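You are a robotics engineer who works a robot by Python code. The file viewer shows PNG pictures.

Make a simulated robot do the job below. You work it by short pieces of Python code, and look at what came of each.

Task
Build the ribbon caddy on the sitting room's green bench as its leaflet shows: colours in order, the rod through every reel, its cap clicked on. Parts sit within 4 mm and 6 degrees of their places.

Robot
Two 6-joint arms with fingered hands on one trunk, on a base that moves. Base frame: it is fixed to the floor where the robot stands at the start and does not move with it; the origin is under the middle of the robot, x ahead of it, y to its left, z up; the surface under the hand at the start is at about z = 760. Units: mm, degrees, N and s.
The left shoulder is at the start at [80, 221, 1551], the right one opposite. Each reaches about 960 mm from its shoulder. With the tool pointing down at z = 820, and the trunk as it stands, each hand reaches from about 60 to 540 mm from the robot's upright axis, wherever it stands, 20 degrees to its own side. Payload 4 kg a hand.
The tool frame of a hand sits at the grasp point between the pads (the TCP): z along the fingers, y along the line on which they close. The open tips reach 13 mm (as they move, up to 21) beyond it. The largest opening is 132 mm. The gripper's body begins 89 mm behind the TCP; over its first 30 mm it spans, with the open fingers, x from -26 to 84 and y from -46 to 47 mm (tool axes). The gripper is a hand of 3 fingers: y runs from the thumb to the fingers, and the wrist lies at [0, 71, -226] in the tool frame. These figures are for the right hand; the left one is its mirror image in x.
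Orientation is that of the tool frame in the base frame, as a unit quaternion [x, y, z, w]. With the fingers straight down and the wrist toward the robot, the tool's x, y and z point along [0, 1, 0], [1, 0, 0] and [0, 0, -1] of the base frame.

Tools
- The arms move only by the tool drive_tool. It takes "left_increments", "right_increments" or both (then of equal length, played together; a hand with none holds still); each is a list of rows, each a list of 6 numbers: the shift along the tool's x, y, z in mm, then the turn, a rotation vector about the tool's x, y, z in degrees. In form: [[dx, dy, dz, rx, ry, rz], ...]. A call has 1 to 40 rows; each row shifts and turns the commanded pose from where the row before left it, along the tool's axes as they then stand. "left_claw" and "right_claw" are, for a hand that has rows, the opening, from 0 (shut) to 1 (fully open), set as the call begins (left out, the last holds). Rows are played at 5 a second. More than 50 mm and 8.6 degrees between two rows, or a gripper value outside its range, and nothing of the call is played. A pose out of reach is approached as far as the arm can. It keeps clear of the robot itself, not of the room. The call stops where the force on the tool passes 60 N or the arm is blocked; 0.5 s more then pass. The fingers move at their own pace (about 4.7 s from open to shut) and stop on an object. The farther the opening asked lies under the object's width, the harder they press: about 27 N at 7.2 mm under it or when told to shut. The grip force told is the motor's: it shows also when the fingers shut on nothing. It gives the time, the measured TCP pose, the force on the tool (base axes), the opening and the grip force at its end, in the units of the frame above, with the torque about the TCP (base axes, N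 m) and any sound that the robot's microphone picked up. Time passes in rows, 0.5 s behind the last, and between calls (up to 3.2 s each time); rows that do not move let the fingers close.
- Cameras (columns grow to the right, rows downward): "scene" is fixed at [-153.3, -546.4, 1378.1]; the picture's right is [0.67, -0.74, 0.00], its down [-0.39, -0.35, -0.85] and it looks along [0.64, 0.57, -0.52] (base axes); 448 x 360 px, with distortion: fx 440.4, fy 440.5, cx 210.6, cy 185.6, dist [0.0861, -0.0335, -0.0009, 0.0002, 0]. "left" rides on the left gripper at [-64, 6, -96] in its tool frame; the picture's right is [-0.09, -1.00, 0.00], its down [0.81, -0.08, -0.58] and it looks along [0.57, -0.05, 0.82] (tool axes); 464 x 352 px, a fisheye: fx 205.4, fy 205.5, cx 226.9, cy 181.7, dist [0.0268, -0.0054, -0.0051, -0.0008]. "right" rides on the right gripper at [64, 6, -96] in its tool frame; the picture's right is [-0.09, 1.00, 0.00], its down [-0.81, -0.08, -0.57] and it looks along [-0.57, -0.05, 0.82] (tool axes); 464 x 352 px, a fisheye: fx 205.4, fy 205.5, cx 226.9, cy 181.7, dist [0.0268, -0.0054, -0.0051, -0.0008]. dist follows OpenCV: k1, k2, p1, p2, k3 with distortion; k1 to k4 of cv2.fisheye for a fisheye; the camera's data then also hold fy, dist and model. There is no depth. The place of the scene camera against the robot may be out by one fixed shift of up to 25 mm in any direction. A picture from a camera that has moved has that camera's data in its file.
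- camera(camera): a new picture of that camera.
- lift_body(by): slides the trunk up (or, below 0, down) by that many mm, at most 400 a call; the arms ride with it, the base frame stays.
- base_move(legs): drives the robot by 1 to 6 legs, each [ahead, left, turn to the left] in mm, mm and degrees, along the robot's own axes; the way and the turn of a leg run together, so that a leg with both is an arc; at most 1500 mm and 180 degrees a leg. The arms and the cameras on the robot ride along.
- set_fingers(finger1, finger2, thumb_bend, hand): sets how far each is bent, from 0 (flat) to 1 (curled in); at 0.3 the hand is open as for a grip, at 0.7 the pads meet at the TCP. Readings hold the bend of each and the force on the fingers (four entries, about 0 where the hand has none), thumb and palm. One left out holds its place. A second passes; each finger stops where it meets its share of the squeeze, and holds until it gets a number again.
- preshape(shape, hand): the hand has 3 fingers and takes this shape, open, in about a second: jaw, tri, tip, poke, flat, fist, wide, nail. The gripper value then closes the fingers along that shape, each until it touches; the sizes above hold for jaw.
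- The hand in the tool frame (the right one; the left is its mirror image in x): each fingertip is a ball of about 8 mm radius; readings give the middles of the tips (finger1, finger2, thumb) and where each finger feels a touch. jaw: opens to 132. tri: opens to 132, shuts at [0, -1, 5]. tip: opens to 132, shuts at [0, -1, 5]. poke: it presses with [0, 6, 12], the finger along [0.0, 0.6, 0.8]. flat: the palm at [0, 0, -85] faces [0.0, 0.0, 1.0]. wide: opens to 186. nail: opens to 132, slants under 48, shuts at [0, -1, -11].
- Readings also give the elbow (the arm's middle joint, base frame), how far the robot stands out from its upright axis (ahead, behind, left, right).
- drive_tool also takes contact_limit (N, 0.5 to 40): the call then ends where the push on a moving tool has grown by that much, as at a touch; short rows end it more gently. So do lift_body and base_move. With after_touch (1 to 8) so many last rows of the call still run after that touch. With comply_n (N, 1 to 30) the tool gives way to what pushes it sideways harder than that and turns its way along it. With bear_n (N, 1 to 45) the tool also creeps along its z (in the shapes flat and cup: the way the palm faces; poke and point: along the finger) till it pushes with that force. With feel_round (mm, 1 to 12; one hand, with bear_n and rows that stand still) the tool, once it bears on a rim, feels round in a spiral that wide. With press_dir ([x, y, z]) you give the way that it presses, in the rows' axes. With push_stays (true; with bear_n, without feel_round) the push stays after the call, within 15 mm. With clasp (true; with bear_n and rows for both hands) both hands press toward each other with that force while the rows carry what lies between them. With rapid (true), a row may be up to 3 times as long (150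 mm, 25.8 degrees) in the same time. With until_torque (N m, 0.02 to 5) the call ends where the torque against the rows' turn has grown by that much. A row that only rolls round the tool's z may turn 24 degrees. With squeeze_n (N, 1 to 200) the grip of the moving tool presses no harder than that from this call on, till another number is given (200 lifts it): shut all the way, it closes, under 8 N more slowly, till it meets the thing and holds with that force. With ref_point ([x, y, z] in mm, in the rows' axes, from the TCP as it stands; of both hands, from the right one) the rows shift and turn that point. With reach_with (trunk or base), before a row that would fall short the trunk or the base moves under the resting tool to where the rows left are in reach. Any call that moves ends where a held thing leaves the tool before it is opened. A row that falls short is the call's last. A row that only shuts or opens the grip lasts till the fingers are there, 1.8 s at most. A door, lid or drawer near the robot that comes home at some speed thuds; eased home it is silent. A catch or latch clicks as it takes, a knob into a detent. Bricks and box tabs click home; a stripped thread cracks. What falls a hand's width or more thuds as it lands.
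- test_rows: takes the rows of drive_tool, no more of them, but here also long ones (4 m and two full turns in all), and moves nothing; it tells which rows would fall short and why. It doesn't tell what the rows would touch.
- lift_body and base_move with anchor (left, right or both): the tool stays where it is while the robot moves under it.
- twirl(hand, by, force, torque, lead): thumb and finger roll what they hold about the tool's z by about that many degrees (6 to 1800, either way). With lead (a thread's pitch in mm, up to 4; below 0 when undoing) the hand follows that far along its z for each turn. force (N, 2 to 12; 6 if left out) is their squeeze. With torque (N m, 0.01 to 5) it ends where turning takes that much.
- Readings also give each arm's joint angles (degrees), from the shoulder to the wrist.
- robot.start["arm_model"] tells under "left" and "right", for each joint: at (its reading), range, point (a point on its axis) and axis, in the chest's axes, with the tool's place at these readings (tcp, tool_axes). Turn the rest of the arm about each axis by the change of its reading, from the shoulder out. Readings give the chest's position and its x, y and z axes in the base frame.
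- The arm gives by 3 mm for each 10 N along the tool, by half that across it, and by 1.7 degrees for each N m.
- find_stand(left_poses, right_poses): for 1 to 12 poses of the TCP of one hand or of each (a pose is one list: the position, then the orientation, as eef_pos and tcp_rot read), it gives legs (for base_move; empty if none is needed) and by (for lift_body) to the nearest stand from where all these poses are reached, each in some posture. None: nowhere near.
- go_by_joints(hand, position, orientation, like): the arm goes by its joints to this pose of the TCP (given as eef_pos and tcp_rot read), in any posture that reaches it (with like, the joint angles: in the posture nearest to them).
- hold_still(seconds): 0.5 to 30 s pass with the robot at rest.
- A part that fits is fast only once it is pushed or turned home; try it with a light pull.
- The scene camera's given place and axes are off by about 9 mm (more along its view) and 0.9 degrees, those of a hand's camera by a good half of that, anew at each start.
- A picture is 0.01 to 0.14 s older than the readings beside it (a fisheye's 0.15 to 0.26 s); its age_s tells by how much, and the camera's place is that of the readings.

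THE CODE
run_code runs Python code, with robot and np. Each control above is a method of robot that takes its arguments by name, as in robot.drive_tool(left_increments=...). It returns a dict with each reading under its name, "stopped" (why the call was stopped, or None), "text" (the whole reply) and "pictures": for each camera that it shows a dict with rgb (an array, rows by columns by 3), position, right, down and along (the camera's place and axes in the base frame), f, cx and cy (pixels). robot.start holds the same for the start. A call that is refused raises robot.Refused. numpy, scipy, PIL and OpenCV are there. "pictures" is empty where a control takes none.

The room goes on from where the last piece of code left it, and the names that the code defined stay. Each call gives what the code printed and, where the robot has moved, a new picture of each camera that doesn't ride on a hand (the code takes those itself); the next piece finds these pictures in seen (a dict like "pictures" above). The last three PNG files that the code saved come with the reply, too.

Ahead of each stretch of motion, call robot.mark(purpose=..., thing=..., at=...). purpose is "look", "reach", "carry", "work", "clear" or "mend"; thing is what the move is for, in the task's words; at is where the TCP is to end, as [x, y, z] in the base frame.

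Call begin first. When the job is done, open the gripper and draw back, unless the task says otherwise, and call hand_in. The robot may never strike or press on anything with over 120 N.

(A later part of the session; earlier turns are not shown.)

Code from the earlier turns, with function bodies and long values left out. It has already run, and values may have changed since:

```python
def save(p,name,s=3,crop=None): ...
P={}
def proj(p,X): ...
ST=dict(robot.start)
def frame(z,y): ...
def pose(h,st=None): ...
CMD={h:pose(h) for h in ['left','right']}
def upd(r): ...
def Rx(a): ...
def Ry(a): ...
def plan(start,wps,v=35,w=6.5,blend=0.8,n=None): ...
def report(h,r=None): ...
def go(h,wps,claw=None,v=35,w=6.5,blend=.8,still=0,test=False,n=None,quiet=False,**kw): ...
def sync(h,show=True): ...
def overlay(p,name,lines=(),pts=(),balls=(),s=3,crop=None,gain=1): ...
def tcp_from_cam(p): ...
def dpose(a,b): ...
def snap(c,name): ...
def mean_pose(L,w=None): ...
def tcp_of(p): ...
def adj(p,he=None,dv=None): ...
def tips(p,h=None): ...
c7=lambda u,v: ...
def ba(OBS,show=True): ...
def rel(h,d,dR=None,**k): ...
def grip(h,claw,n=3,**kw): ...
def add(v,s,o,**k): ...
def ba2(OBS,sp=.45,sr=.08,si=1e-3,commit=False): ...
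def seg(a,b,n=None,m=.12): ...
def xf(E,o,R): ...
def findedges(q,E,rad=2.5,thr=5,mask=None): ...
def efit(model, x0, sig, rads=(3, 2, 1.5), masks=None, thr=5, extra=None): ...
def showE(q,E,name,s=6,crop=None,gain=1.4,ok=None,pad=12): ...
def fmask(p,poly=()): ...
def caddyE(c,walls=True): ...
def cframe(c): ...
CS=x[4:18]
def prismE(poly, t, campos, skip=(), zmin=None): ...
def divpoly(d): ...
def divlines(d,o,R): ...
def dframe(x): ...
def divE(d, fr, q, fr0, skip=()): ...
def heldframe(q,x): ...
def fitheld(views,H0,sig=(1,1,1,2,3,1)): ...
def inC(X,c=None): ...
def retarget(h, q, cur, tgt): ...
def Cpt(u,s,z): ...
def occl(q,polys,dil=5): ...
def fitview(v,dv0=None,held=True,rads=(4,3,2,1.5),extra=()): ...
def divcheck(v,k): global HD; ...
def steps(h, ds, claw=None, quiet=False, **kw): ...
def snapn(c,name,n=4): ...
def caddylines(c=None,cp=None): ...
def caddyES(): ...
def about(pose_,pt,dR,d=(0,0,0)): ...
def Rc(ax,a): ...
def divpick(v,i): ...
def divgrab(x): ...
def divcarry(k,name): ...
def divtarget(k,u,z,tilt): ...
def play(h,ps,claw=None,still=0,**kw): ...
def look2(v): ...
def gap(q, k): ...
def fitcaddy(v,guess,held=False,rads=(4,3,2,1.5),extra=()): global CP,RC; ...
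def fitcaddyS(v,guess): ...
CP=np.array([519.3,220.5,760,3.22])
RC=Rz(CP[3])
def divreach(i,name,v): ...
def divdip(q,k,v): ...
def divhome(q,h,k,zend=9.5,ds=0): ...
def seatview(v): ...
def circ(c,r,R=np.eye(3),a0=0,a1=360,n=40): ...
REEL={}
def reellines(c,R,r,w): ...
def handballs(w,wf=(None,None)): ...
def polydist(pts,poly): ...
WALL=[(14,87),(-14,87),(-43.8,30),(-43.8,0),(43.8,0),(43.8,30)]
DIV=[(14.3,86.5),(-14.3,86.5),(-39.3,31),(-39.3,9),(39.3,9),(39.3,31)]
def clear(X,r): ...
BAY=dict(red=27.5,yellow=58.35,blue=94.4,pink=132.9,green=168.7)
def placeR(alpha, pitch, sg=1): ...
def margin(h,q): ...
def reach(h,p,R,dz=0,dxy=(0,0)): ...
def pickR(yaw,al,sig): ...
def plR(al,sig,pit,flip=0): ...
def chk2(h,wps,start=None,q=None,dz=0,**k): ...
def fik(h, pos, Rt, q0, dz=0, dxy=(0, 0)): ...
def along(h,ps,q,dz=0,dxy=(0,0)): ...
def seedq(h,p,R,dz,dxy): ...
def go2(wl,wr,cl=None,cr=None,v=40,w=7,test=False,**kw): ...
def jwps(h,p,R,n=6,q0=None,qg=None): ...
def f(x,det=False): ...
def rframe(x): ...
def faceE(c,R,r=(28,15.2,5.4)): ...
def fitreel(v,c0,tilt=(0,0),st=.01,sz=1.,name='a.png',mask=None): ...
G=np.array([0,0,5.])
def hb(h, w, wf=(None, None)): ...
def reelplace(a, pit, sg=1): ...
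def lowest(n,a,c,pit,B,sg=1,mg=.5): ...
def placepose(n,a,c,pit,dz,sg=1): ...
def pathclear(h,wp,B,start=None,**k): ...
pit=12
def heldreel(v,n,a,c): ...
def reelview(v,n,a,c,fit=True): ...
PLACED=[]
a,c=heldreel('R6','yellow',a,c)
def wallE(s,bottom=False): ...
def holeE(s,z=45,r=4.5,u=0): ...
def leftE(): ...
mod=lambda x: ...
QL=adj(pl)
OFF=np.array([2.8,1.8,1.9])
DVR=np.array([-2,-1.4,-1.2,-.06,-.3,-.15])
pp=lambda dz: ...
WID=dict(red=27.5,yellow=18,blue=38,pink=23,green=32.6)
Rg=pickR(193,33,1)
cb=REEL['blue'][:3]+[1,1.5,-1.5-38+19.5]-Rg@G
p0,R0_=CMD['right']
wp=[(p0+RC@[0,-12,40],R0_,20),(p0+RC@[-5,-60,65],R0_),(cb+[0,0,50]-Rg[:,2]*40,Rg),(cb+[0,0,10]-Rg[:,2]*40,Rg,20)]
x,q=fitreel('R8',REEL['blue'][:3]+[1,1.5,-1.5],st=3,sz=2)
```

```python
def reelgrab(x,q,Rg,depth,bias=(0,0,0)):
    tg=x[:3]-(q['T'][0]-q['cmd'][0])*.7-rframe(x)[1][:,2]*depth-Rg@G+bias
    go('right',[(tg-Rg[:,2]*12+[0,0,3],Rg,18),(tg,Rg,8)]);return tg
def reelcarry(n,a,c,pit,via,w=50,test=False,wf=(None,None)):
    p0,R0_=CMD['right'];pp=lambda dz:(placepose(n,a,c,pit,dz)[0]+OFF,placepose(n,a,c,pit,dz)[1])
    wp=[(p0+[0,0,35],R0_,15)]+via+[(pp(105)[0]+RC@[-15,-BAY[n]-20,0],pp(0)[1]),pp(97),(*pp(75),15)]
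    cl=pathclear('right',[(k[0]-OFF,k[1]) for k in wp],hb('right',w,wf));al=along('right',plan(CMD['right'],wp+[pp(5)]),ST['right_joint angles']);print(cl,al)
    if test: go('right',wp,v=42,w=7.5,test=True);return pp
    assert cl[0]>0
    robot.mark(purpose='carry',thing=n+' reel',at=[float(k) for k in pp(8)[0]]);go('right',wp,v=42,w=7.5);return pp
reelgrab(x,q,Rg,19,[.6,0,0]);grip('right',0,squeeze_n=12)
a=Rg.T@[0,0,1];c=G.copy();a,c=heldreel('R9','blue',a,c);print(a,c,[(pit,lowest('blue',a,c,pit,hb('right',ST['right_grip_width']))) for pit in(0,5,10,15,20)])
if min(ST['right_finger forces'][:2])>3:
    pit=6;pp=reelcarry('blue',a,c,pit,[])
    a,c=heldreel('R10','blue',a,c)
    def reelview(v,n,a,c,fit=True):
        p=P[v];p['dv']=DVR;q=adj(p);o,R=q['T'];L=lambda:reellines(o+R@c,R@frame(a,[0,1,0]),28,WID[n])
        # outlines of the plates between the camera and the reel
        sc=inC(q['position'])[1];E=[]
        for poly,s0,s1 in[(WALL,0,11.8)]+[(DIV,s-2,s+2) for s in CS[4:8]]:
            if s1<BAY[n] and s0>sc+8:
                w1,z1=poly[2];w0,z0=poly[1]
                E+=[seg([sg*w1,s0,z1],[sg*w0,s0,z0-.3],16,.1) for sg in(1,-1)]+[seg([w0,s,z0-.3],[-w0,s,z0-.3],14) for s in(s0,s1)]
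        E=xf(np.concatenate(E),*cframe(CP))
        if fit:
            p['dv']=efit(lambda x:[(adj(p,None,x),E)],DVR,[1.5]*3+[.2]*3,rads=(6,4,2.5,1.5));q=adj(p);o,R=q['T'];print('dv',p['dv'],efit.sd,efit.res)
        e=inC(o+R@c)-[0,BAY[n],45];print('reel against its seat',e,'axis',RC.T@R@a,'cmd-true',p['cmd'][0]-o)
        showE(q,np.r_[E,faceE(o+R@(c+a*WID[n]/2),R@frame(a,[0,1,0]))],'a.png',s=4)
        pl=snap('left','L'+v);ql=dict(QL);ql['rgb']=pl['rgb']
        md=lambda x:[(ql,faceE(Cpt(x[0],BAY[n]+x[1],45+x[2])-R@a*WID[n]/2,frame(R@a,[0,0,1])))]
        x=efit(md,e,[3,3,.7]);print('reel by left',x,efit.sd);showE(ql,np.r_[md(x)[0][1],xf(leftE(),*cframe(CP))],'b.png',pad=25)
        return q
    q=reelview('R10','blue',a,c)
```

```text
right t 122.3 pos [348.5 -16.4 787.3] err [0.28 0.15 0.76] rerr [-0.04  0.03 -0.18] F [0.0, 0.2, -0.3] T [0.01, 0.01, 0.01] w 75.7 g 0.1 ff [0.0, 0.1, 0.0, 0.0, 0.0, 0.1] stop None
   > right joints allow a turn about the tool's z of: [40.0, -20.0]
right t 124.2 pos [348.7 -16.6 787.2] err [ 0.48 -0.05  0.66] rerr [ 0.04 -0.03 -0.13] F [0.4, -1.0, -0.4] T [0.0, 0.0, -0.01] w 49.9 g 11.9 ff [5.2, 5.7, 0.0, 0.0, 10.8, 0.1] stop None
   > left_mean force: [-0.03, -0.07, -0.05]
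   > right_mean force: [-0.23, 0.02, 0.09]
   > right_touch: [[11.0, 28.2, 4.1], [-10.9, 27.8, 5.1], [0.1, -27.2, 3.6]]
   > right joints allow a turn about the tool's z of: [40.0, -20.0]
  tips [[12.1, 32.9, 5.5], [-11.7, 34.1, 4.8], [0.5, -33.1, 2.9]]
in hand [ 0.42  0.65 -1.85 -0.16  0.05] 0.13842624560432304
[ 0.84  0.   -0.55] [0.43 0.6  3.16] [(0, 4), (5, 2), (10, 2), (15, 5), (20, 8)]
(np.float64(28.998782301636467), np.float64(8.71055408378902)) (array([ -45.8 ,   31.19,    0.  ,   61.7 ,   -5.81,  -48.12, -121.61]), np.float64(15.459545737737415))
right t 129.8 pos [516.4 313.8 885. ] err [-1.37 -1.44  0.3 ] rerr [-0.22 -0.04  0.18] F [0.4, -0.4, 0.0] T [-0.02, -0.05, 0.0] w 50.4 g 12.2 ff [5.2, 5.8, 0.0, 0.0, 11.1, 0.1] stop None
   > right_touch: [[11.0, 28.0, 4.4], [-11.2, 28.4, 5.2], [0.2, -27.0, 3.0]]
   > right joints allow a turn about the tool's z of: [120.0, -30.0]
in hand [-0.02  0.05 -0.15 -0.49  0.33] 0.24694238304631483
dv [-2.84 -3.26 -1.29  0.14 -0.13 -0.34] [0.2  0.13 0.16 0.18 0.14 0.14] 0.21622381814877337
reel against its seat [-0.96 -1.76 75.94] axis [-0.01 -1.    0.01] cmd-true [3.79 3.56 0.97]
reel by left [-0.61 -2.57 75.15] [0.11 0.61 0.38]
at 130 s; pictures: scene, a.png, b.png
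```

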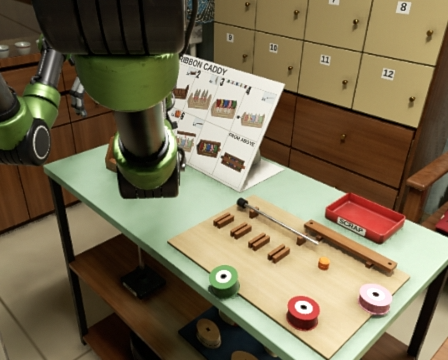

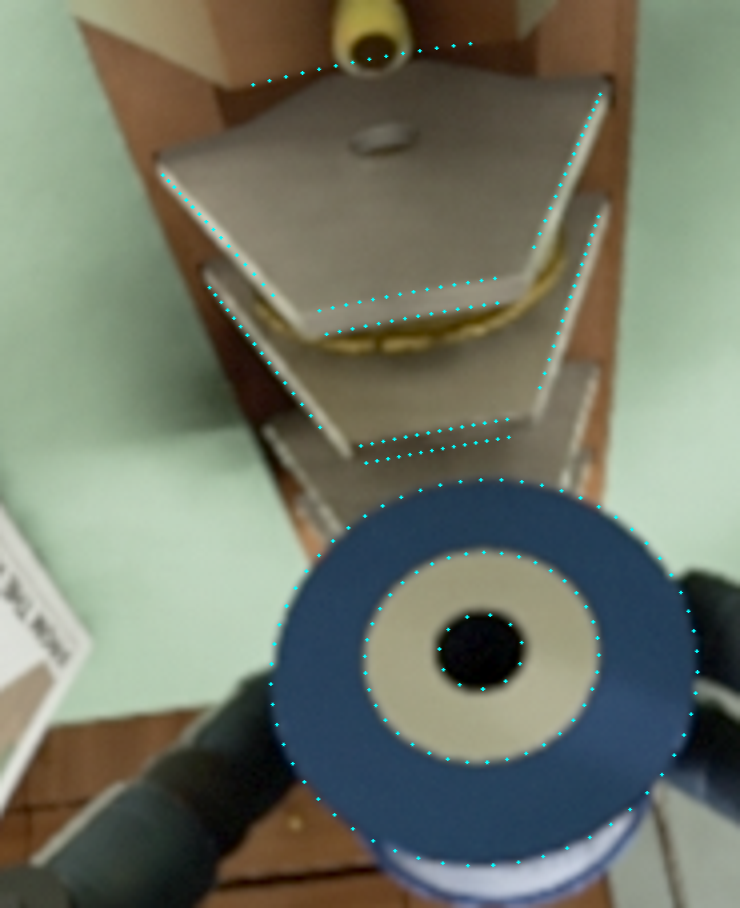

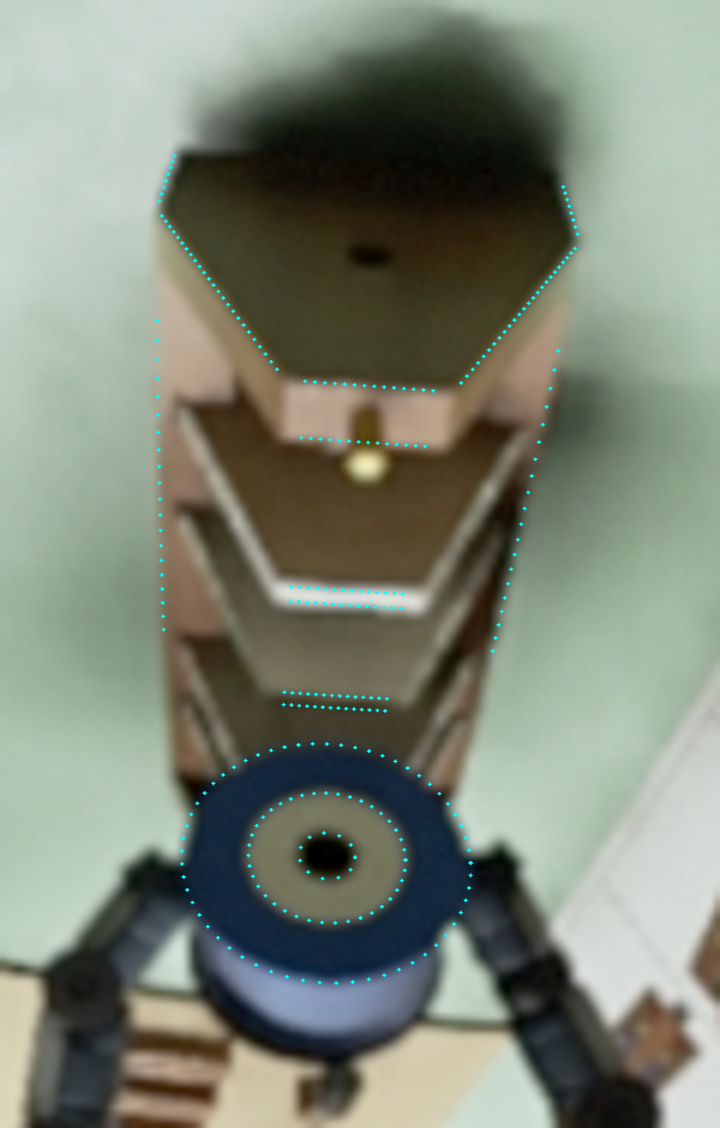

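```python
def reeldown(n,a,c,pit,zend):
    pp=lambda dz:(placepose(n,a,c,pit,dz)[0]+OFF,placepose(n,a,c,pit,dz)[1])
    k=int(np.ceil((63-zend-7)/5))+1
    r=play('right',[pp(z) for z in [73,70.5,67.5]+list(np.linspace(63,zend+7,k))+[zend+4,zend+2,zend]],contact_limit=2.5)
    print('reel over seat',inC(pose('right')[0]+pose('right')[1]@c-OFF)-[0,BAY[n],45]);return r
OFF=np.array([3.6,3.9,1.3]);DVR=P['R10']['dv']
reeldown('blue',a,c,pit,1.5)
save(snap('right','R11'),'a.png',s=2);save(snap('left','LR11'),'b.png',s=4,crop=(140,130,300,340))
```

```text
right t 133.8 pos [518.4 317.9 810.8] err [-0.07  0.52  0.22] rerr [ 0.   -0.06  0.03] F [-0.7, 0.6, -0.2] T [0.01, -0.02, 0.02] w 50.4 g 12.1 ff [5.1, 5.7, 0.0, 0.0, 11.0, 0.0] stop None
   > right_touch: [[10.6, 29.0, 3.8], [-11.0, 28.5, 5.1], [-0.1, -26.6, 2.7]]
   > right joints allow a turn about the tool's z of: [80.0, -30.0]
reel over seat [-0.04  0.52  1.72]
at 134 s; pictures: scene, a.png, b.png
```

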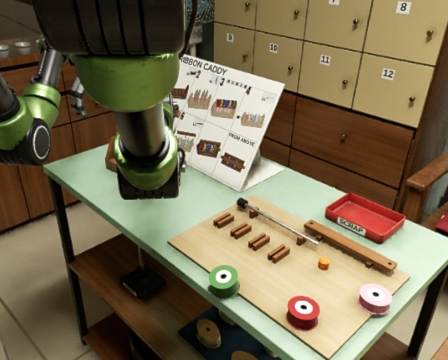

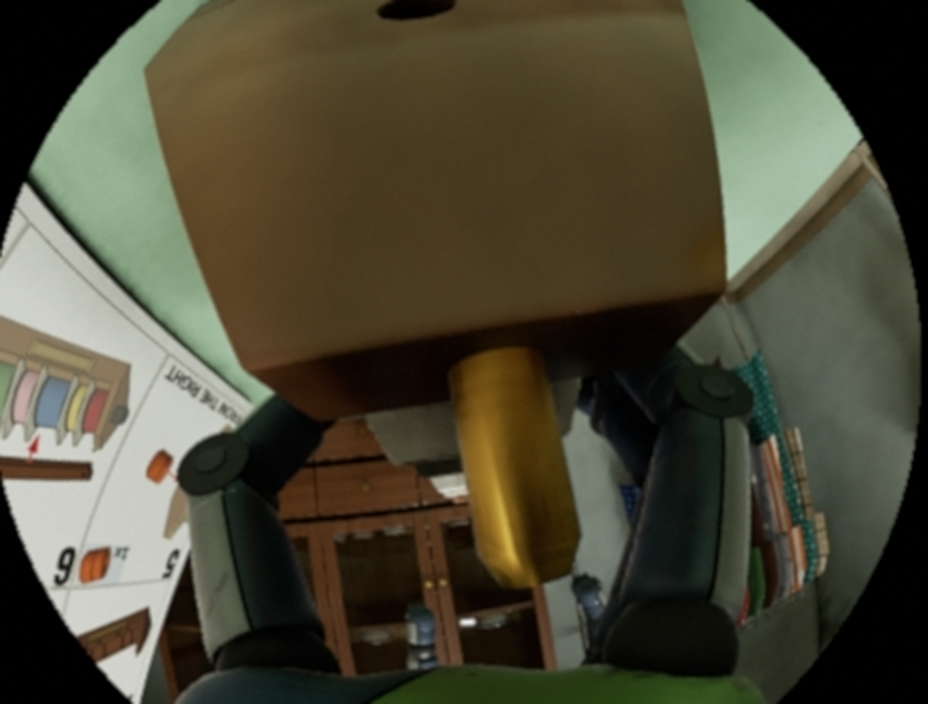

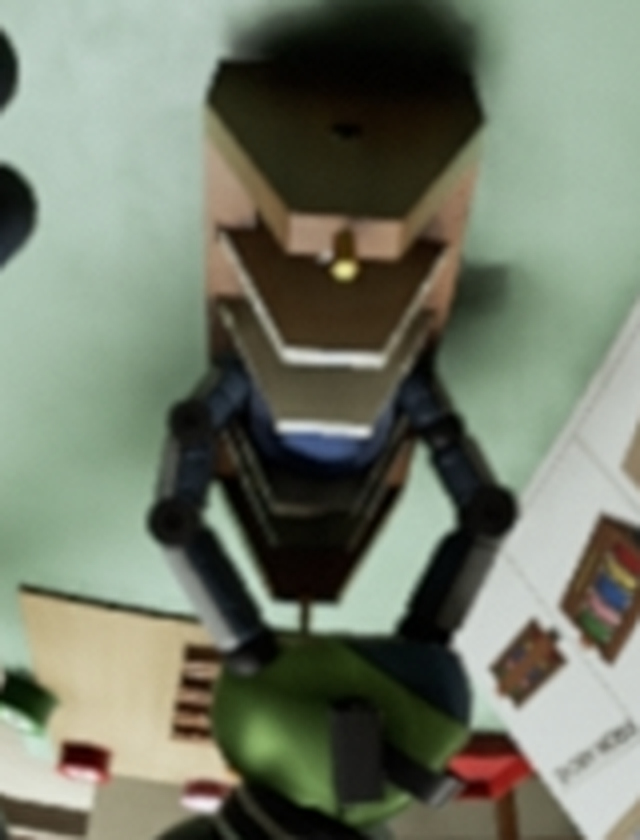

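```python
robot.mark(purpose='clear',thing='blue reel',at=[515,300,890])
grip('right',.5,n=2);PLACED.append('blue')
xg,q=fitreel('R8',REEL['green'][:3]+[1.5,1.5,-2],tilt=(0,-7),st=4,sz=1.5,name=None)
Rg=rframe(xg)[1]@pickR(188,29,1);cg=xg[:3]-rframe(xg)[1][:,2]*16.3-Rg@G
p0,R0_=CMD['right']
wp=[(p0+[0,0,65],R0_,20),(p0+RC@[-10,-110,95],R0_),(cg+[0,0,50]-Rg[:,2]*45,Rg),(cg+[0,0,10]-Rg[:,2]*40,Rg,20)]
cl=pathclear('right',[(k[0]-OFF,k[1]) for k in wp],hb('right',66),start=(p0-OFF,R0_));al=along('right',plan(CMD['right'],wp+[(cg,Rg)]),ST['right_joint angles']);print(cl,al)
ag=Rg.T@rframe(xg)[1][:,2];print([(pit,lowest('green',ag,G,pit,hb('right',50))) for pit in(0,5,10,15,20)])
go('right',wp,v=42,w=7.5,test=True);
```

```text
right t 135.2 pos [518.4 317.9 810.8] err [-0.07  0.52  0.22] rerr [ 0.   -0.06  0.03] F [0.4, -0.6, 0.0] T [-0.06, 0.02, -0.04] w 64.8 g 0.1 ff [0.0, 0.0, 0.0, 0.1, 0.0, 0.1] stop None
   > left_mean force: [-0.15, 0.12, 0.16]
   > right_mean force: [0.11, 0.13, -0.23]
   > right joints allow a turn about the tool's z of: [80.0, -30.0]
  tips [[11.9, 40.7, 5.2], [-12.0, 40.5, 5.4], [0.6, -42.3, 4.2]]
reel [ 319.31 -158.91  794.48   -2.01  -13.56   15.31    5.12] [0.1  1.02 0.63 0.39 0.43 0.13 0.2 ] 0.14072043137439846 true-cmd [-0.81  0.86 -0.95]
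(np.float64(5.01141497422271), np.float64(16.474899217284246)) (array([ -63.95,  -13.13,    0.  ,   92.49,  -78.3 ,  -97.86, -141.2 ]), np.float64(10.857489576486898))
[(0, 15), (5, 12), (10, 9), (15, 7), (20, 7)]
24 every row is in reach
right fingertips at the last pose, as now bent (base frame): [[272.0, -136.0, 806.0], [276.0, -125.0, 785.0], [354.0, -117.0, 815.0]]
at 135 s; pictures: scene
```

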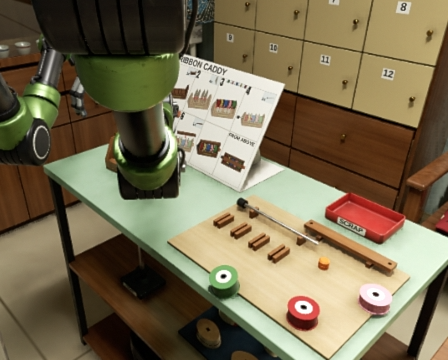

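```python
robot.mark(purpose='reach',thing='green reel',at=[float(k) for k in cg])
go('right',wp,claw=.58,v=42,w=7.5)
snap('right','R12');x,q=fitreel('R12',xg[:3],tilt=xg[3:5],st=3,sz=2);
Rg=rframe(x)[1]@pickR(188,29,1);tg=x[:3]-rframe(x)[1][:,2]*12.5-Rg@G
edge=[[303.6+(y+107.5)*.0735,y,760] for y in(-300,-50)]
overlay(q,'b.png',lines=[edge]+reellines(x[:3]-rframe(x)[1][:,2]*16,rframe(x)[1],28,32),balls=[(tg+Rg@f,7.5) for f in([12,34,5],[-12,34,5],[0,-34,4])],s=5,crop=(110,40,360,250),gain=1.4);print([tg+Rg@f for f in([12,34,5],[-12,34,5],[0,-34,4])])
```

```text
right t 141.1 pos [ 311.  -119.8  805.8] err [-1.7   0.01 -1.39] rerr [0.11 0.29 0.1 ] F [-0.2, -0.5, -0.4] T [0.0, 0.01, -0.02] w 75.4 g 0.0 ff [0.0, 0.0, 0.0, 0.0, 0.1, 0.0] stop None
   > right joints allow a turn about the tool's z of: [20.0, -30.0]
reel [ 318.75 -157.8   795.46   -1.54  -13.29   15.35    5.53] [0.16 0.29 0.36 0.43 0.42 0.08 0.12] 0.22586378450722333 true-cmd [-0.72  0.08 -0.89]
[array([ 287.23, -168.54,  786.24]), array([ 290.48, -157.58,  765.14]), array([ 354.16, -152.31,  791.33])]
at 141 s; pictures: scene, a.png, b.png
```

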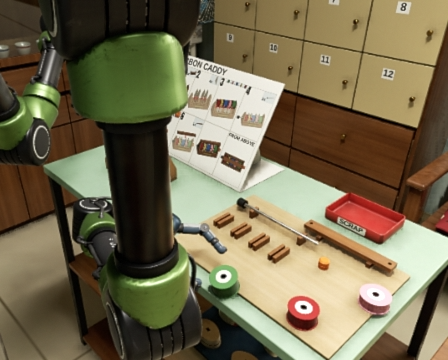

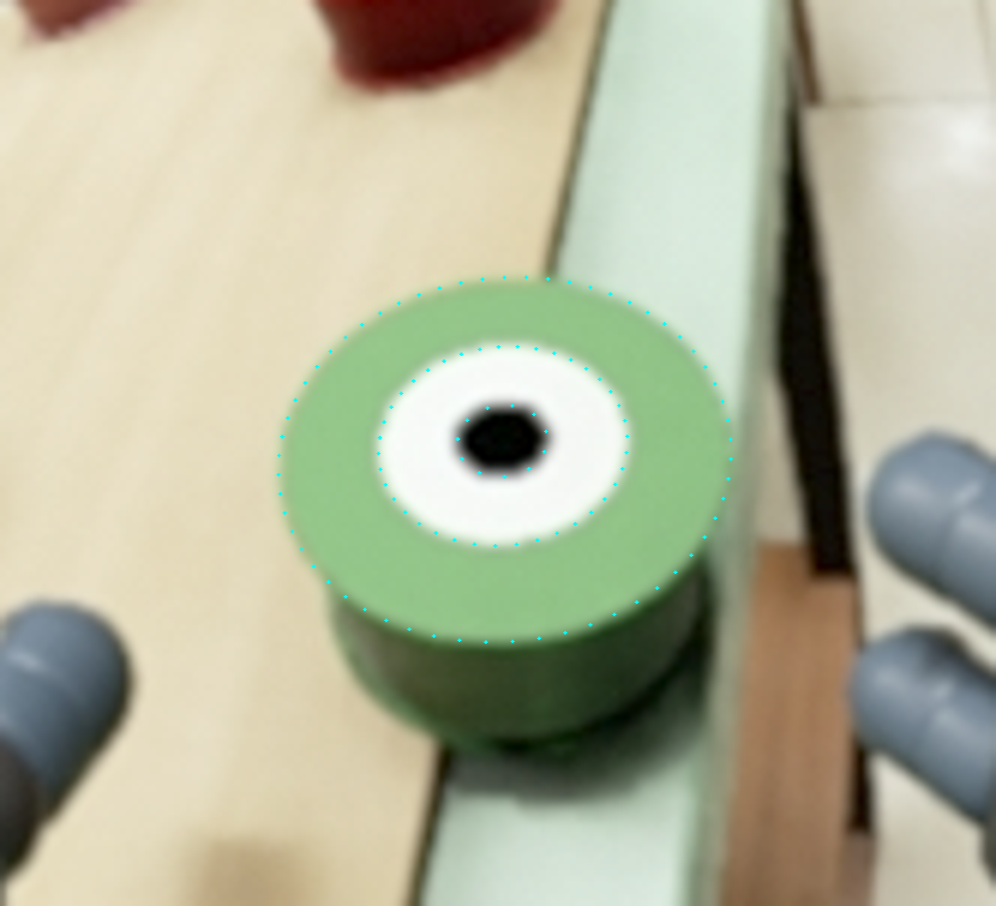

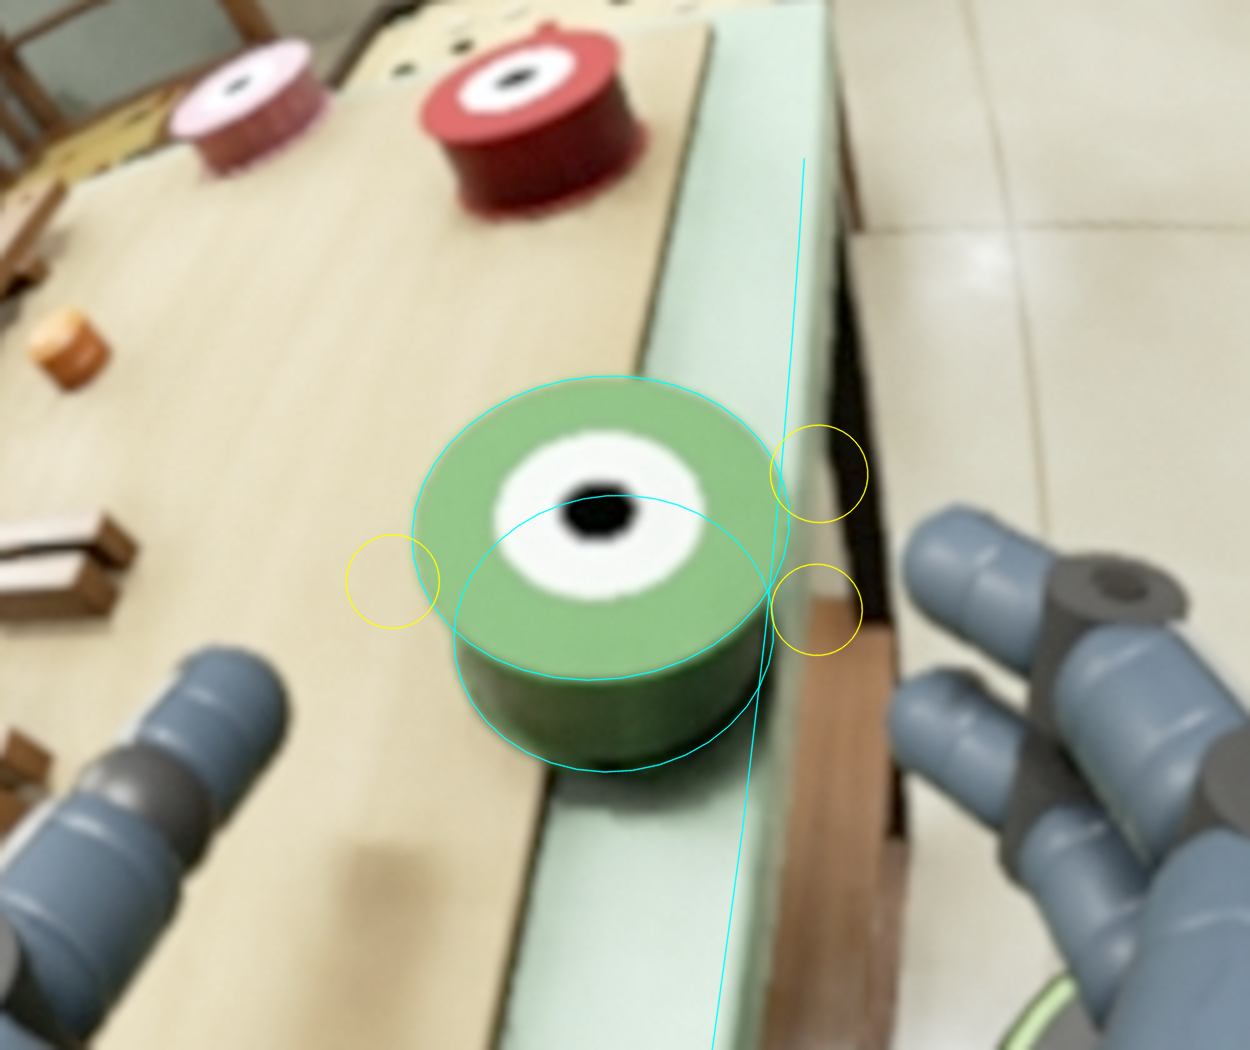

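```python
Rg=Rx(x[3])@Ry(-11.5)@pickR(188,29,1)
reelgrab(x,q,Rg,12.7,[.8,0,0]);grip('right',0,squeeze_n=12)
a=Rg.T@rframe(x)[1][:,2];c=G-a*3.6;a,c=heldreel('R13','green',a,c);print(a,c,[(pit,lowest('green',a,c,pit,hb('right',ST['right_grip_width']))) for pit in(0,5,10,15,20,25)])
save(P['R13'],'c.png',s=2)
pit=15;pp=reelcarry('green',a,c,pit,[],test=True)
```

```text
right t 142.8 pos [ 320.6 -154.5  785.7] err [-1.29 -0.7  -0.17] rerr [-0.03 -0.08  0.13] F [0.1, -0.1, 0.5] T [0.03, 0.01, 0.0] w 75.4 g 0.1 ff [0.0, 0.1, 0.0, 0.0, 0.0, 0.1] stop None
   > right joints allow a turn about the tool's z of: [30.0, -30.0]
right t 144.8 pos [ 320.9 -154.2  785.6] err [-0.99 -0.4  -0.27] rerr [-0.03 -0.08  0.13] F [0.7, -0.9, -0.3] T [0.0, -0.02, 0.0] w 51.1 g 11.8 ff [5.7, 5.6, 0.0, 0.1, 11.3, 0.1] stop None
   > left_mean force: [0.0, -0.07, 0.12]
   > right_mean force: [0.03, 0.04, -0.05]
   > right_touch: [[10.8, 28.2, 4.1], [-11.9, 28.9, 5.6], [-0.1, -25.9, 3.7]]
   > right joints allow a turn about the tool's z of: [30.0, -30.0]
  tips [[12.0, 34.1, 4.2], [-11.9, 32.9, 4.9], [-0.4, -32.5, 2.9]]
in hand [ 0.49  0.78 -1.62 -0.01 -0.43] 0.23865936346887623
[ 0.88  0.03 -0.48] [-2.7   0.67  5.03] [(0, 26), (5, 22), (10, 18), (15, 15), (20, 13), (25, 12)]
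(np.float64(27.28058416612759), np.float64(2.458087888575619)) (array([ -49.1 ,   60.29,    0.  ,    9.35,   -4.04,  -34.04, -119.22]), -99)
24 every row is in reach
right fingertips at the last pose, as now bent (base frame): [[479.0, 377.0, 883.0], [480.0, 398.0, 894.0], [545.0, 393.0, 873.0]]
at 145 s; pictures: scene, c.png
```

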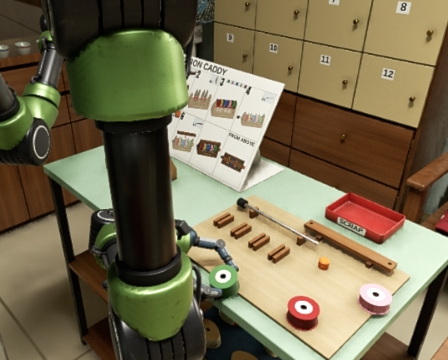

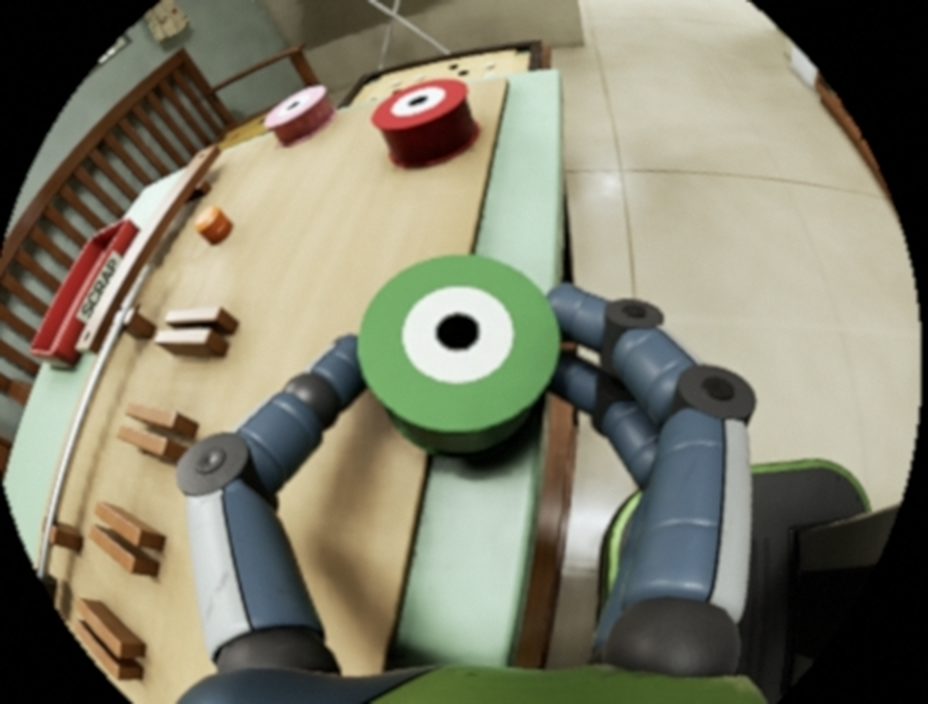

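```python
pit=18;pp=reelcarry('green',a,c,pit,[])
a,c=heldreel('R14','green',a,c);q=reelview('R14','green',a,c)
print(ST['right_joint angles'],ST['chest position']);go('right',[pp(12)],v=8,test=True);
```

```text
(np.float64(25.801153771605428), np.float64(2.458087888575619)) (array([ -48.46,   53.19,    0.  ,   26.28,   -0.52,  -45.49, -121.38]), -99)
right t 150.8 pos [515.4 387.8 885.3] err [-0.03 -0.37  1.3 ] rerr [-0.12  0.09  0.13] F [0.7, -0.1, 0.0] T [0.01, 0.01, -0.02] w 51.1 g 11.8 ff [5.8, 5.5, 0.0, 0.1, 11.4, 0.1] stop None
   > right_touch: [[11.4, 29.3, 3.7], [-11.6, 28.0, 3.7], [0.3, -27.0, 4.2]]
   > right joints allow a turn about the tool's z of: [20.0, -30.0]
in hand [-0.03 -0.05  0.49 -1.03 -0.01] 0.2496798883666804
dv [-3.92  0.11 -5.22  0.18 -0.13 -0.67] [0.21 0.2  0.25 0.19 0.14 0.14] 0.2433146592302421
reel against its seat [-0.39  4.17 70.78] axis [-0.03 -1.    0.  ] cmd-true [4.46 0.06 5.04]
reel by left [ 0.03  0.7  71.63] [0.17 0.49 0.55]
[-48.7, 51.7, 0.0, 39.0, -0.4, -57.2, -121.7] [3.5, 3.0, 1332.3]
10 right hand would fall short: row 8, 10 (row 8: the arm is stretched; short by 3.0 mm and 0.0 degrees; the last pose is in reach with the trunk moved by -50.0 mm; with reach_with the robot looks for a place from which the rows are in reach)
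right fingertips at the last pose, as now bent (base frame): [[480.0, 377.0, 822.0], [481.0, 398.0, 833.0], [545.0, 392.0, 808.0]]
at 151 s; pictures: scene, a.png, b.png
```

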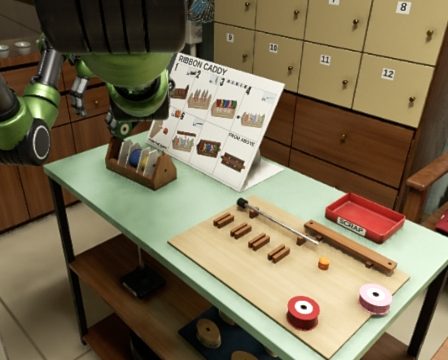

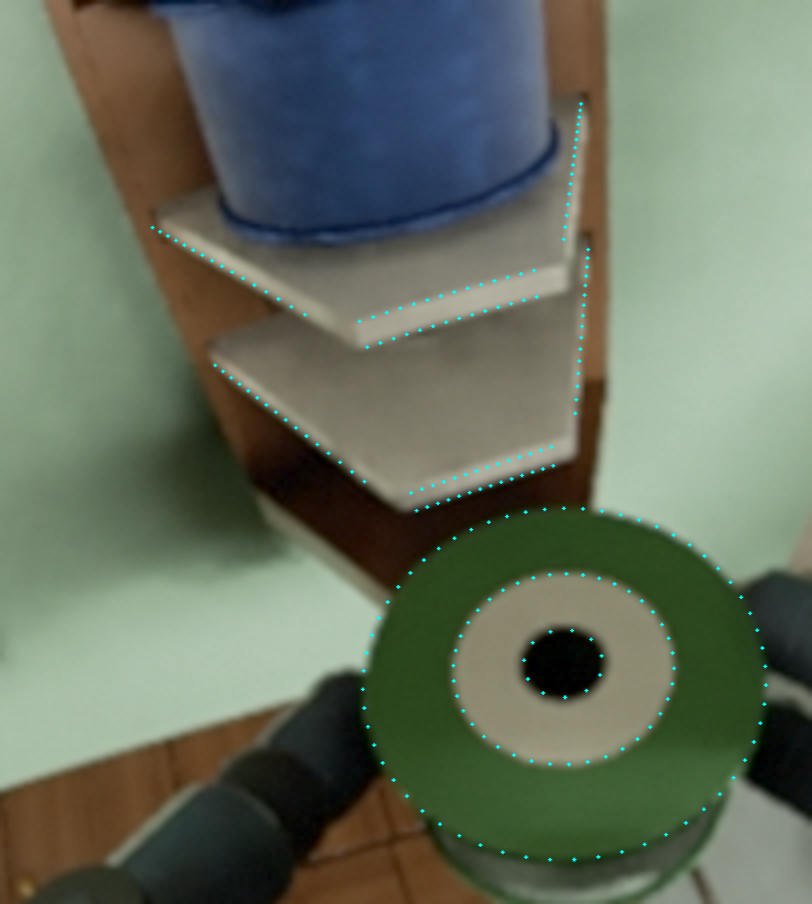

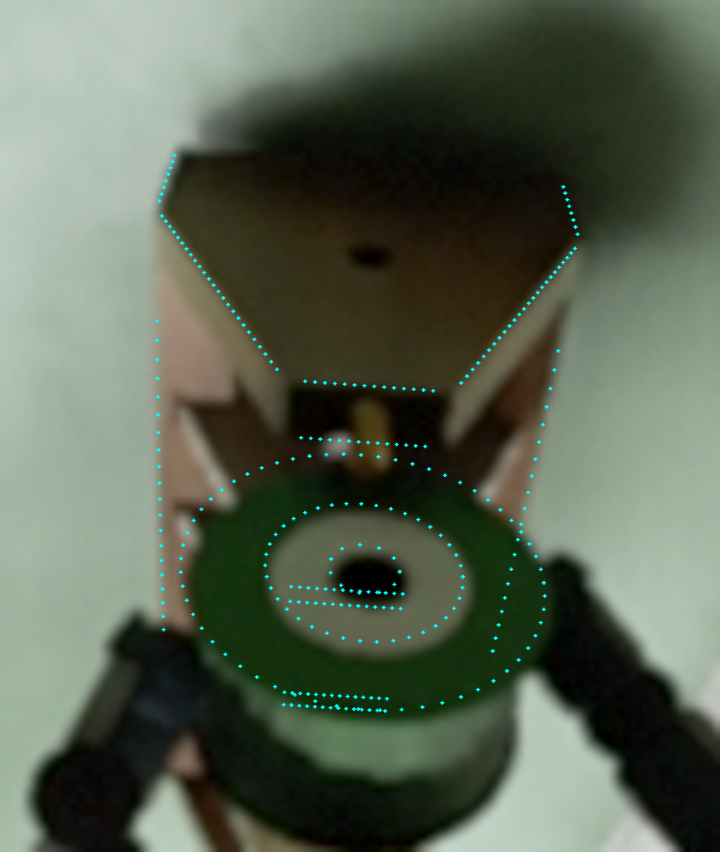

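```python
def score(model,x):
    tot=0
    for q,E in model(x):
        t,n,ok=findedges(q,E,1.5,4);r=((proj(q,E[:,:3])-t)*n).sum(1);tot+=(ok*np.exp(-r*r/(2*.4**2))).sum()
    return tot
def mfit(model,x0,sig,starts,rads=(2.5,1.5),**k):
    best=None;x0=np.array(x0,float);sig=np.array(sig,float)
    for d in starts:
        xs=x0.copy();xs[:len(d)]+=d
        x=efit(model,xs,sig*30,rads=rads,extra=lambda x:(x-x0)/sig,**k);sc=score(model,x)-2*(((x-x0)/sig)**2).sum()
        if best is None or sc>best[0]:best=(sc,x,efit.sd,efit.res)
    print('fit',*best);return best[1]
def reelview(v,n,a,c):
    p=P[v];p['dv']=DVR;q=adj(p);o,R=q['T'];cam=inC(q['position']);E=[]
    m=fmask(p)&(np.mgrid[0:352,0:464][0]>135)|occl(q,[np.concatenate(reellines(o+R@c,R@frame(a,[0,1,0]),28,WID[n]))])
    plates=[(WALL,0,11.8)]+[(DIV,s-2,s+2) for s in CS[4:8]]+[(WALL,187,198.8)]
    for poly,s0,s1 in plates:
        if s0>cam[1]+8:
            w1,z1=np.abs(poly[2]);w0,z0=np.abs(poly[1])
            E+=[seg([w0,s,z0-.3],[-w0,s,z0-.3],14) for s in((s0,s1) if cam[2]>100 else (s0,))]
            for sg in(1,-1):
                vis=(sg*cam[0]-w0)*(z0-z1)+(cam[2]-z0)*(w1-w0)>0
                E+=[seg([sg*w1,s1 if vis else s0,z1],[sg*w0,s1 if vis else s0,z0-.3],12,.1)]
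    E+=[seg([sg*43.8,max(cam[1],0),30],[sg*43.8,187,30],30,.02) for sg in(1,-1)]
    E=xf(np.concatenate(E),*cframe(CP));uv=np.round(proj(q,E[:,:3])).astype(int);E=E[~m[np.clip(uv[:,1],0,351),np.clip(uv[:,0],0,463)]]
    p['dv']=mfit(lambda x:[(adj(p,None,x),E)],DVR,[1,1,.7,.1,.1,.1],[[0,0,0],[0,2,0],[0,-2,0],[1.5,0,0],[-1.5,0,0]]);q=adj(p);o,R=q['T']
    e=inC(o+R@c)-[0,BAY[n],45];print('reel against its seat',e,'axis',RC.T@R@a,'cmd-true',p['cmd'][0]-o)
    showE(q,np.r_[E,faceE(o+R@(c+a*WID[n]/2),R@frame(a,[0,1,0]))],'a.png',s=4)
    pl=snap('left','L'+v);ql=dict(QL);ql['rgb']=pl['rgb']
    md=lambda x:[(ql,faceE(Cpt(x[0],BAY[n]+x[1],45+x[2])-R@a*WID[n]/2,frame(R@a,[0,0,1])))]
    x=mfit(md,e,[3,3,1],[[i,j,0] for i in(-1.5,1.5) for j in(-3,0,3)]);print('reel by left',x);showE(ql,np.r_[md(x)[0][1],xf(leftE(),*cframe(CP))],'b.png',pad=25)
    return q
q=reelview('R14','green',a,c)
```

```text
fit 78.64862257602903 [-2.76 -2.28 -1.65  0.1  -0.17 -0.36] [0.16 0.17 0.21 0.1  0.09 0.09] 0.28058743467527925
reel against its seat [ 0.6   1.7  74.35] axis [-0.02 -1.    0.01] cmd-true [3.3  2.45 1.46]
fit 81.82189976706142 [ 1.11  0.93 74.21] [0.09 0.38 0.36] 0.18240284842870447
reel by left [ 1.11  0.93 74.21]
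at 151 s; pictures: a.png, b.png
```

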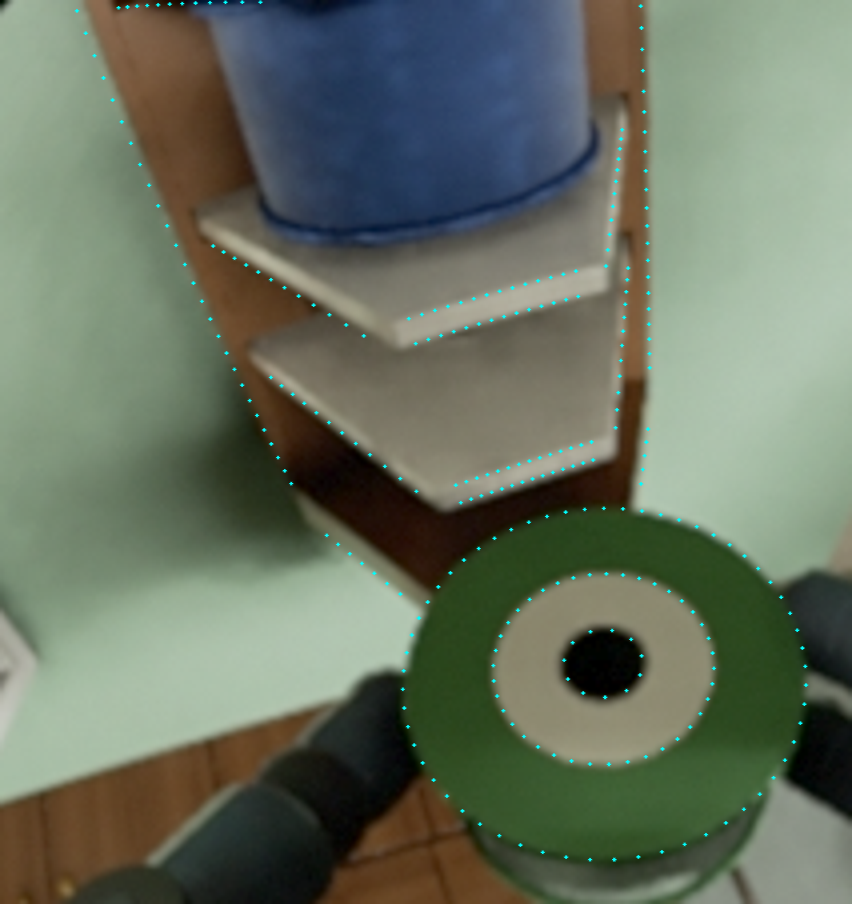

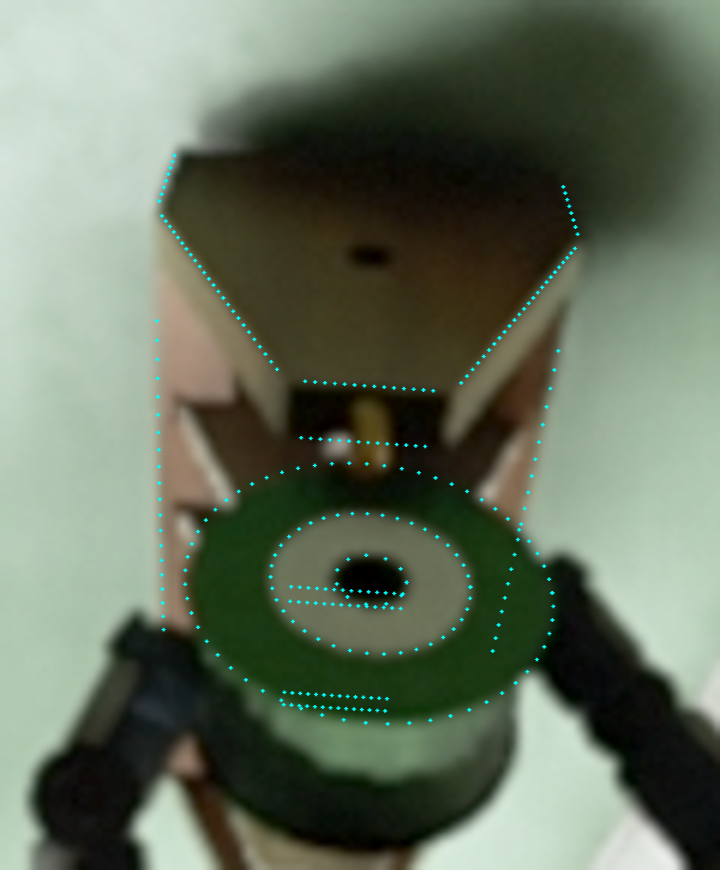

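```python
OFF=np.array([3.1,2.8,1.5]);DVR=P['R14']['dv']
pp=lambda dz:(placepose('green',a,c,pit,dz)[0]+OFF,placepose('green',a,c,pit,dz)[1])
r=play('right',[pp(z) for z in [73.5,71,68,64,59,54,50]],contact_limit=2.5)
if not r['stopped']:
    r=upd(robot.lift_body(by=-38,anchor='left',contact_limit=2.5));CMD['right']=pp(12);report('right',r);report('left')
    print('reel over seat',inC(pose('right')[0]+pose('right')[1]@c-OFF)-[0,BAY['green'],45])
save(snap('right','R15'),'a.png',s=2);save(snap('left','LR15'),'b.png',s=4,crop=(140,130,300,340))
```

```text
right t 152.6 pos [513.7 386.6 860.9] err [-1.13 -0.21  1.23] rerr [0.08 0.36 0.07] F [-0.4, -0.2, 0.1] T [0.01, 0.0, -0.01] w 51.1 g 12.1 ff [5.7, 5.6, 0.0, 0.0, 11.4, 0.0] stop None
   > right_touch: [[11.2, 28.9, 4.1], [-12.5, 28.3, 4.4], [0.2, -26.4, 3.4]]
   > right joints allow a turn about the tool's z of: [10.0, -30.0]
right t 155.4 pos [514.3 386.  822. ] err [-0.53 -0.81  0.33] rerr [-0.08  0.33  0.17] F [0.8, -0.4, -0.4] T [-0.01, 0.0, -0.02] w 51.1 g 12.0 ff [5.7, 5.6, 0.1, 0.0, 11.3, 0.0] stop None
   > right_touch: [[11.6, 28.9, 4.2], [-12.6, 27.6, 5.2], [0.5, -26.5, 4.4]]
left t 155.4 pos [503.6 478.1 925.1] err [0.09 0.28 0.07] rerr [-0.21  0.18 -0.05] F [0.8, -0.5, -0.6] T [0.03, 0.0, 0.01] w 92.5 g 0.2 ff [0.0, 0.0, 0.0, 0.1, 0.0, 0.0] stop None
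reel over seat [-0.61 -0.79 12.34]
at 155 s; pictures: scene, a.png, b.png
```

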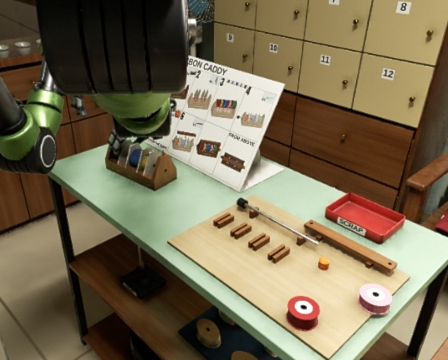

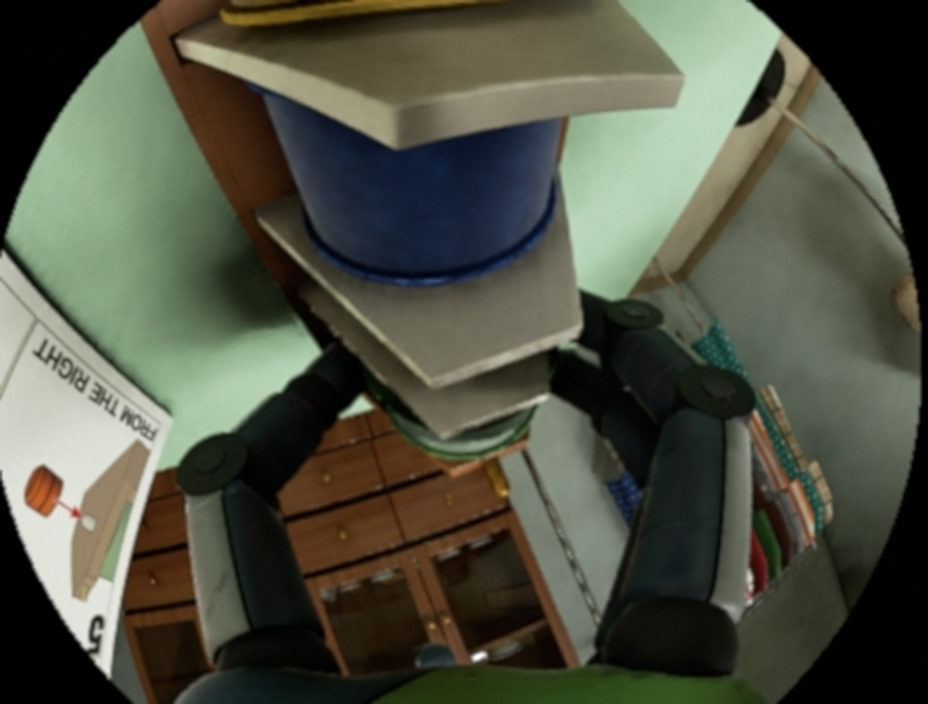

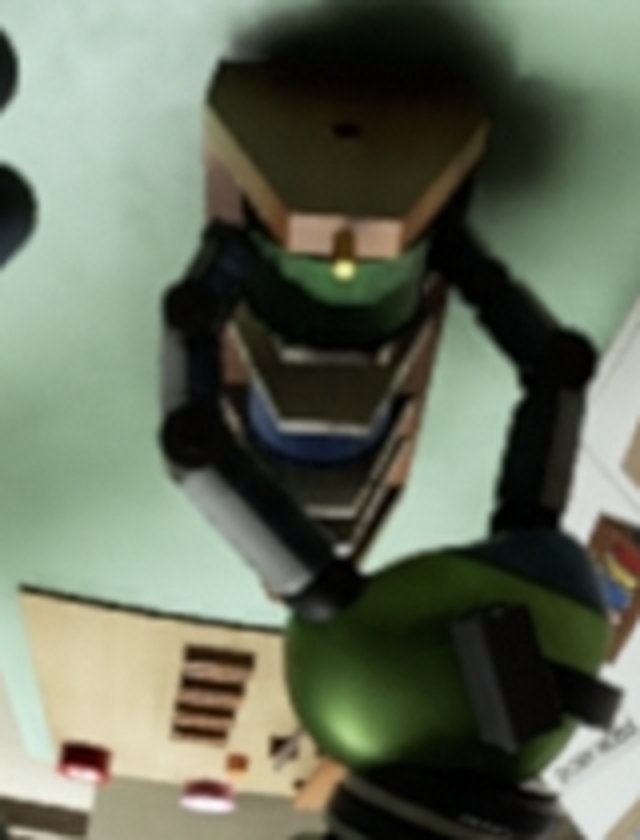

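```python
robot.mark(purpose='clear',thing='green reel',at=[515,387,872])
grip('right',.5,n=2);PLACED.append('green')
r=upd(robot.lift_body(by=50,anchor='left'));sync('right');sync('left');report('right',r)
save(snap('right','R16'),'a.png',s=2)
def refitQL(v):
    global QL
    pl=snap('left',v);pl['dv']=mfit(lambda x:[(adj(pl,None,x),xf(leftE(),*cframe(CP)))],[-2.5,-.5,-.6,.27,-.04,.29],[1,1,.7,.1,.1,.1],[[0,0,0],[1,1,0],[-1,-1,0],[1,-1,0],[-1,1,0]]);QL=adj(pl)
refitQL('LR16')
B=hb('right',50)
for al in(36,42,50,58):
    aa=np.array([np.cos(np.radians(al)),0,-np.sin(np.radians(al))]);hc=9.6+12*aa[0];cc=G-aa*(hc-13.75)
    print(al,'upper finger',hc+12*aa[0],[(pit,lowest('red',aa,cc,pit,B)) for pit in(10,15,20,25,30)])
xr,q=fitreel('R12',REEL['red'][:3]+[1,1.5,-1.5],name=None)
```

```text
right t 156.8 pos [514.3 386.  822.1] err [-0.53 -0.81  0.43] rerr [0.08 0.36 0.07] F [-0.2, 0.6, -1.1] T [0.0, -0.01, 0.03] w 65.1 g 0.1 ff [0.0, 0.0, 0.0, 0.0, 0.0, 0.0] stop None
   > left_mean force: [0.12, -0.02, 0.08]
   > right_mean force: [0.05, -0.16, -0.23]
   > right joints allow a turn about the tool's z of: [10.0, -30.0]
  tips [[11.4, 40.5, 5.1], [-11.4, 40.4, 4.3], [-0.2, -41.7, 4.1]]
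sync [0.63 0.64 0.53] [ 0.1  -0.37  0.05] rms 0.2646960566403978
sync [ 0.61 -1.28 -0.27] [ 0.21 -0.18  0.05] rms 0.2504711664220959
right t 158.3 pos [512.9 385.9 871.1] err [-0.63 -0.64 -0.53] rerr [-0.1   0.37 -0.05] F [-1.0, -0.4, 0.4] T [-0.01, 0.02, 0.0] w 65.1 g 0.1 ff [0.1, 0.0, 0.0, 0.1, 0.0, 0.1] stop None
fit 147.5116804654816 [-2.69 -0.47 -0.58  0.26 -0.04  0.31] [0.23 0.29 0.37 0.09 0.09 0.07] 0.2217571432062817
36 upper finger 29.016407864998737 [(10, 24), (15, 21), (20, 21), (25, 25), (30, 30)]
42 upper finger 27.43547581145746 [(10, 24), (15, 21), (20, 21), (25, 25), (30, 31)]
50 upper finger 25.026902632476943 [(10, 22), (15, 19), (20, 21), (25, 25), (30, 30)]
58 upper finger 22.318062341596917 [(10, 20), (15, 17), (20, 21), (25, 26), (30, 31)]
reel [ 357.74 -312.79  792.96   -0.     -0.     15.58    5.35] [0.4  1.11 0.51 0.01 0.01 0.17 0.24] 0.24384069022461816 true-cmd [-0.72  0.08 -0.89]
at 158 s; pictures: scene, a.png
```

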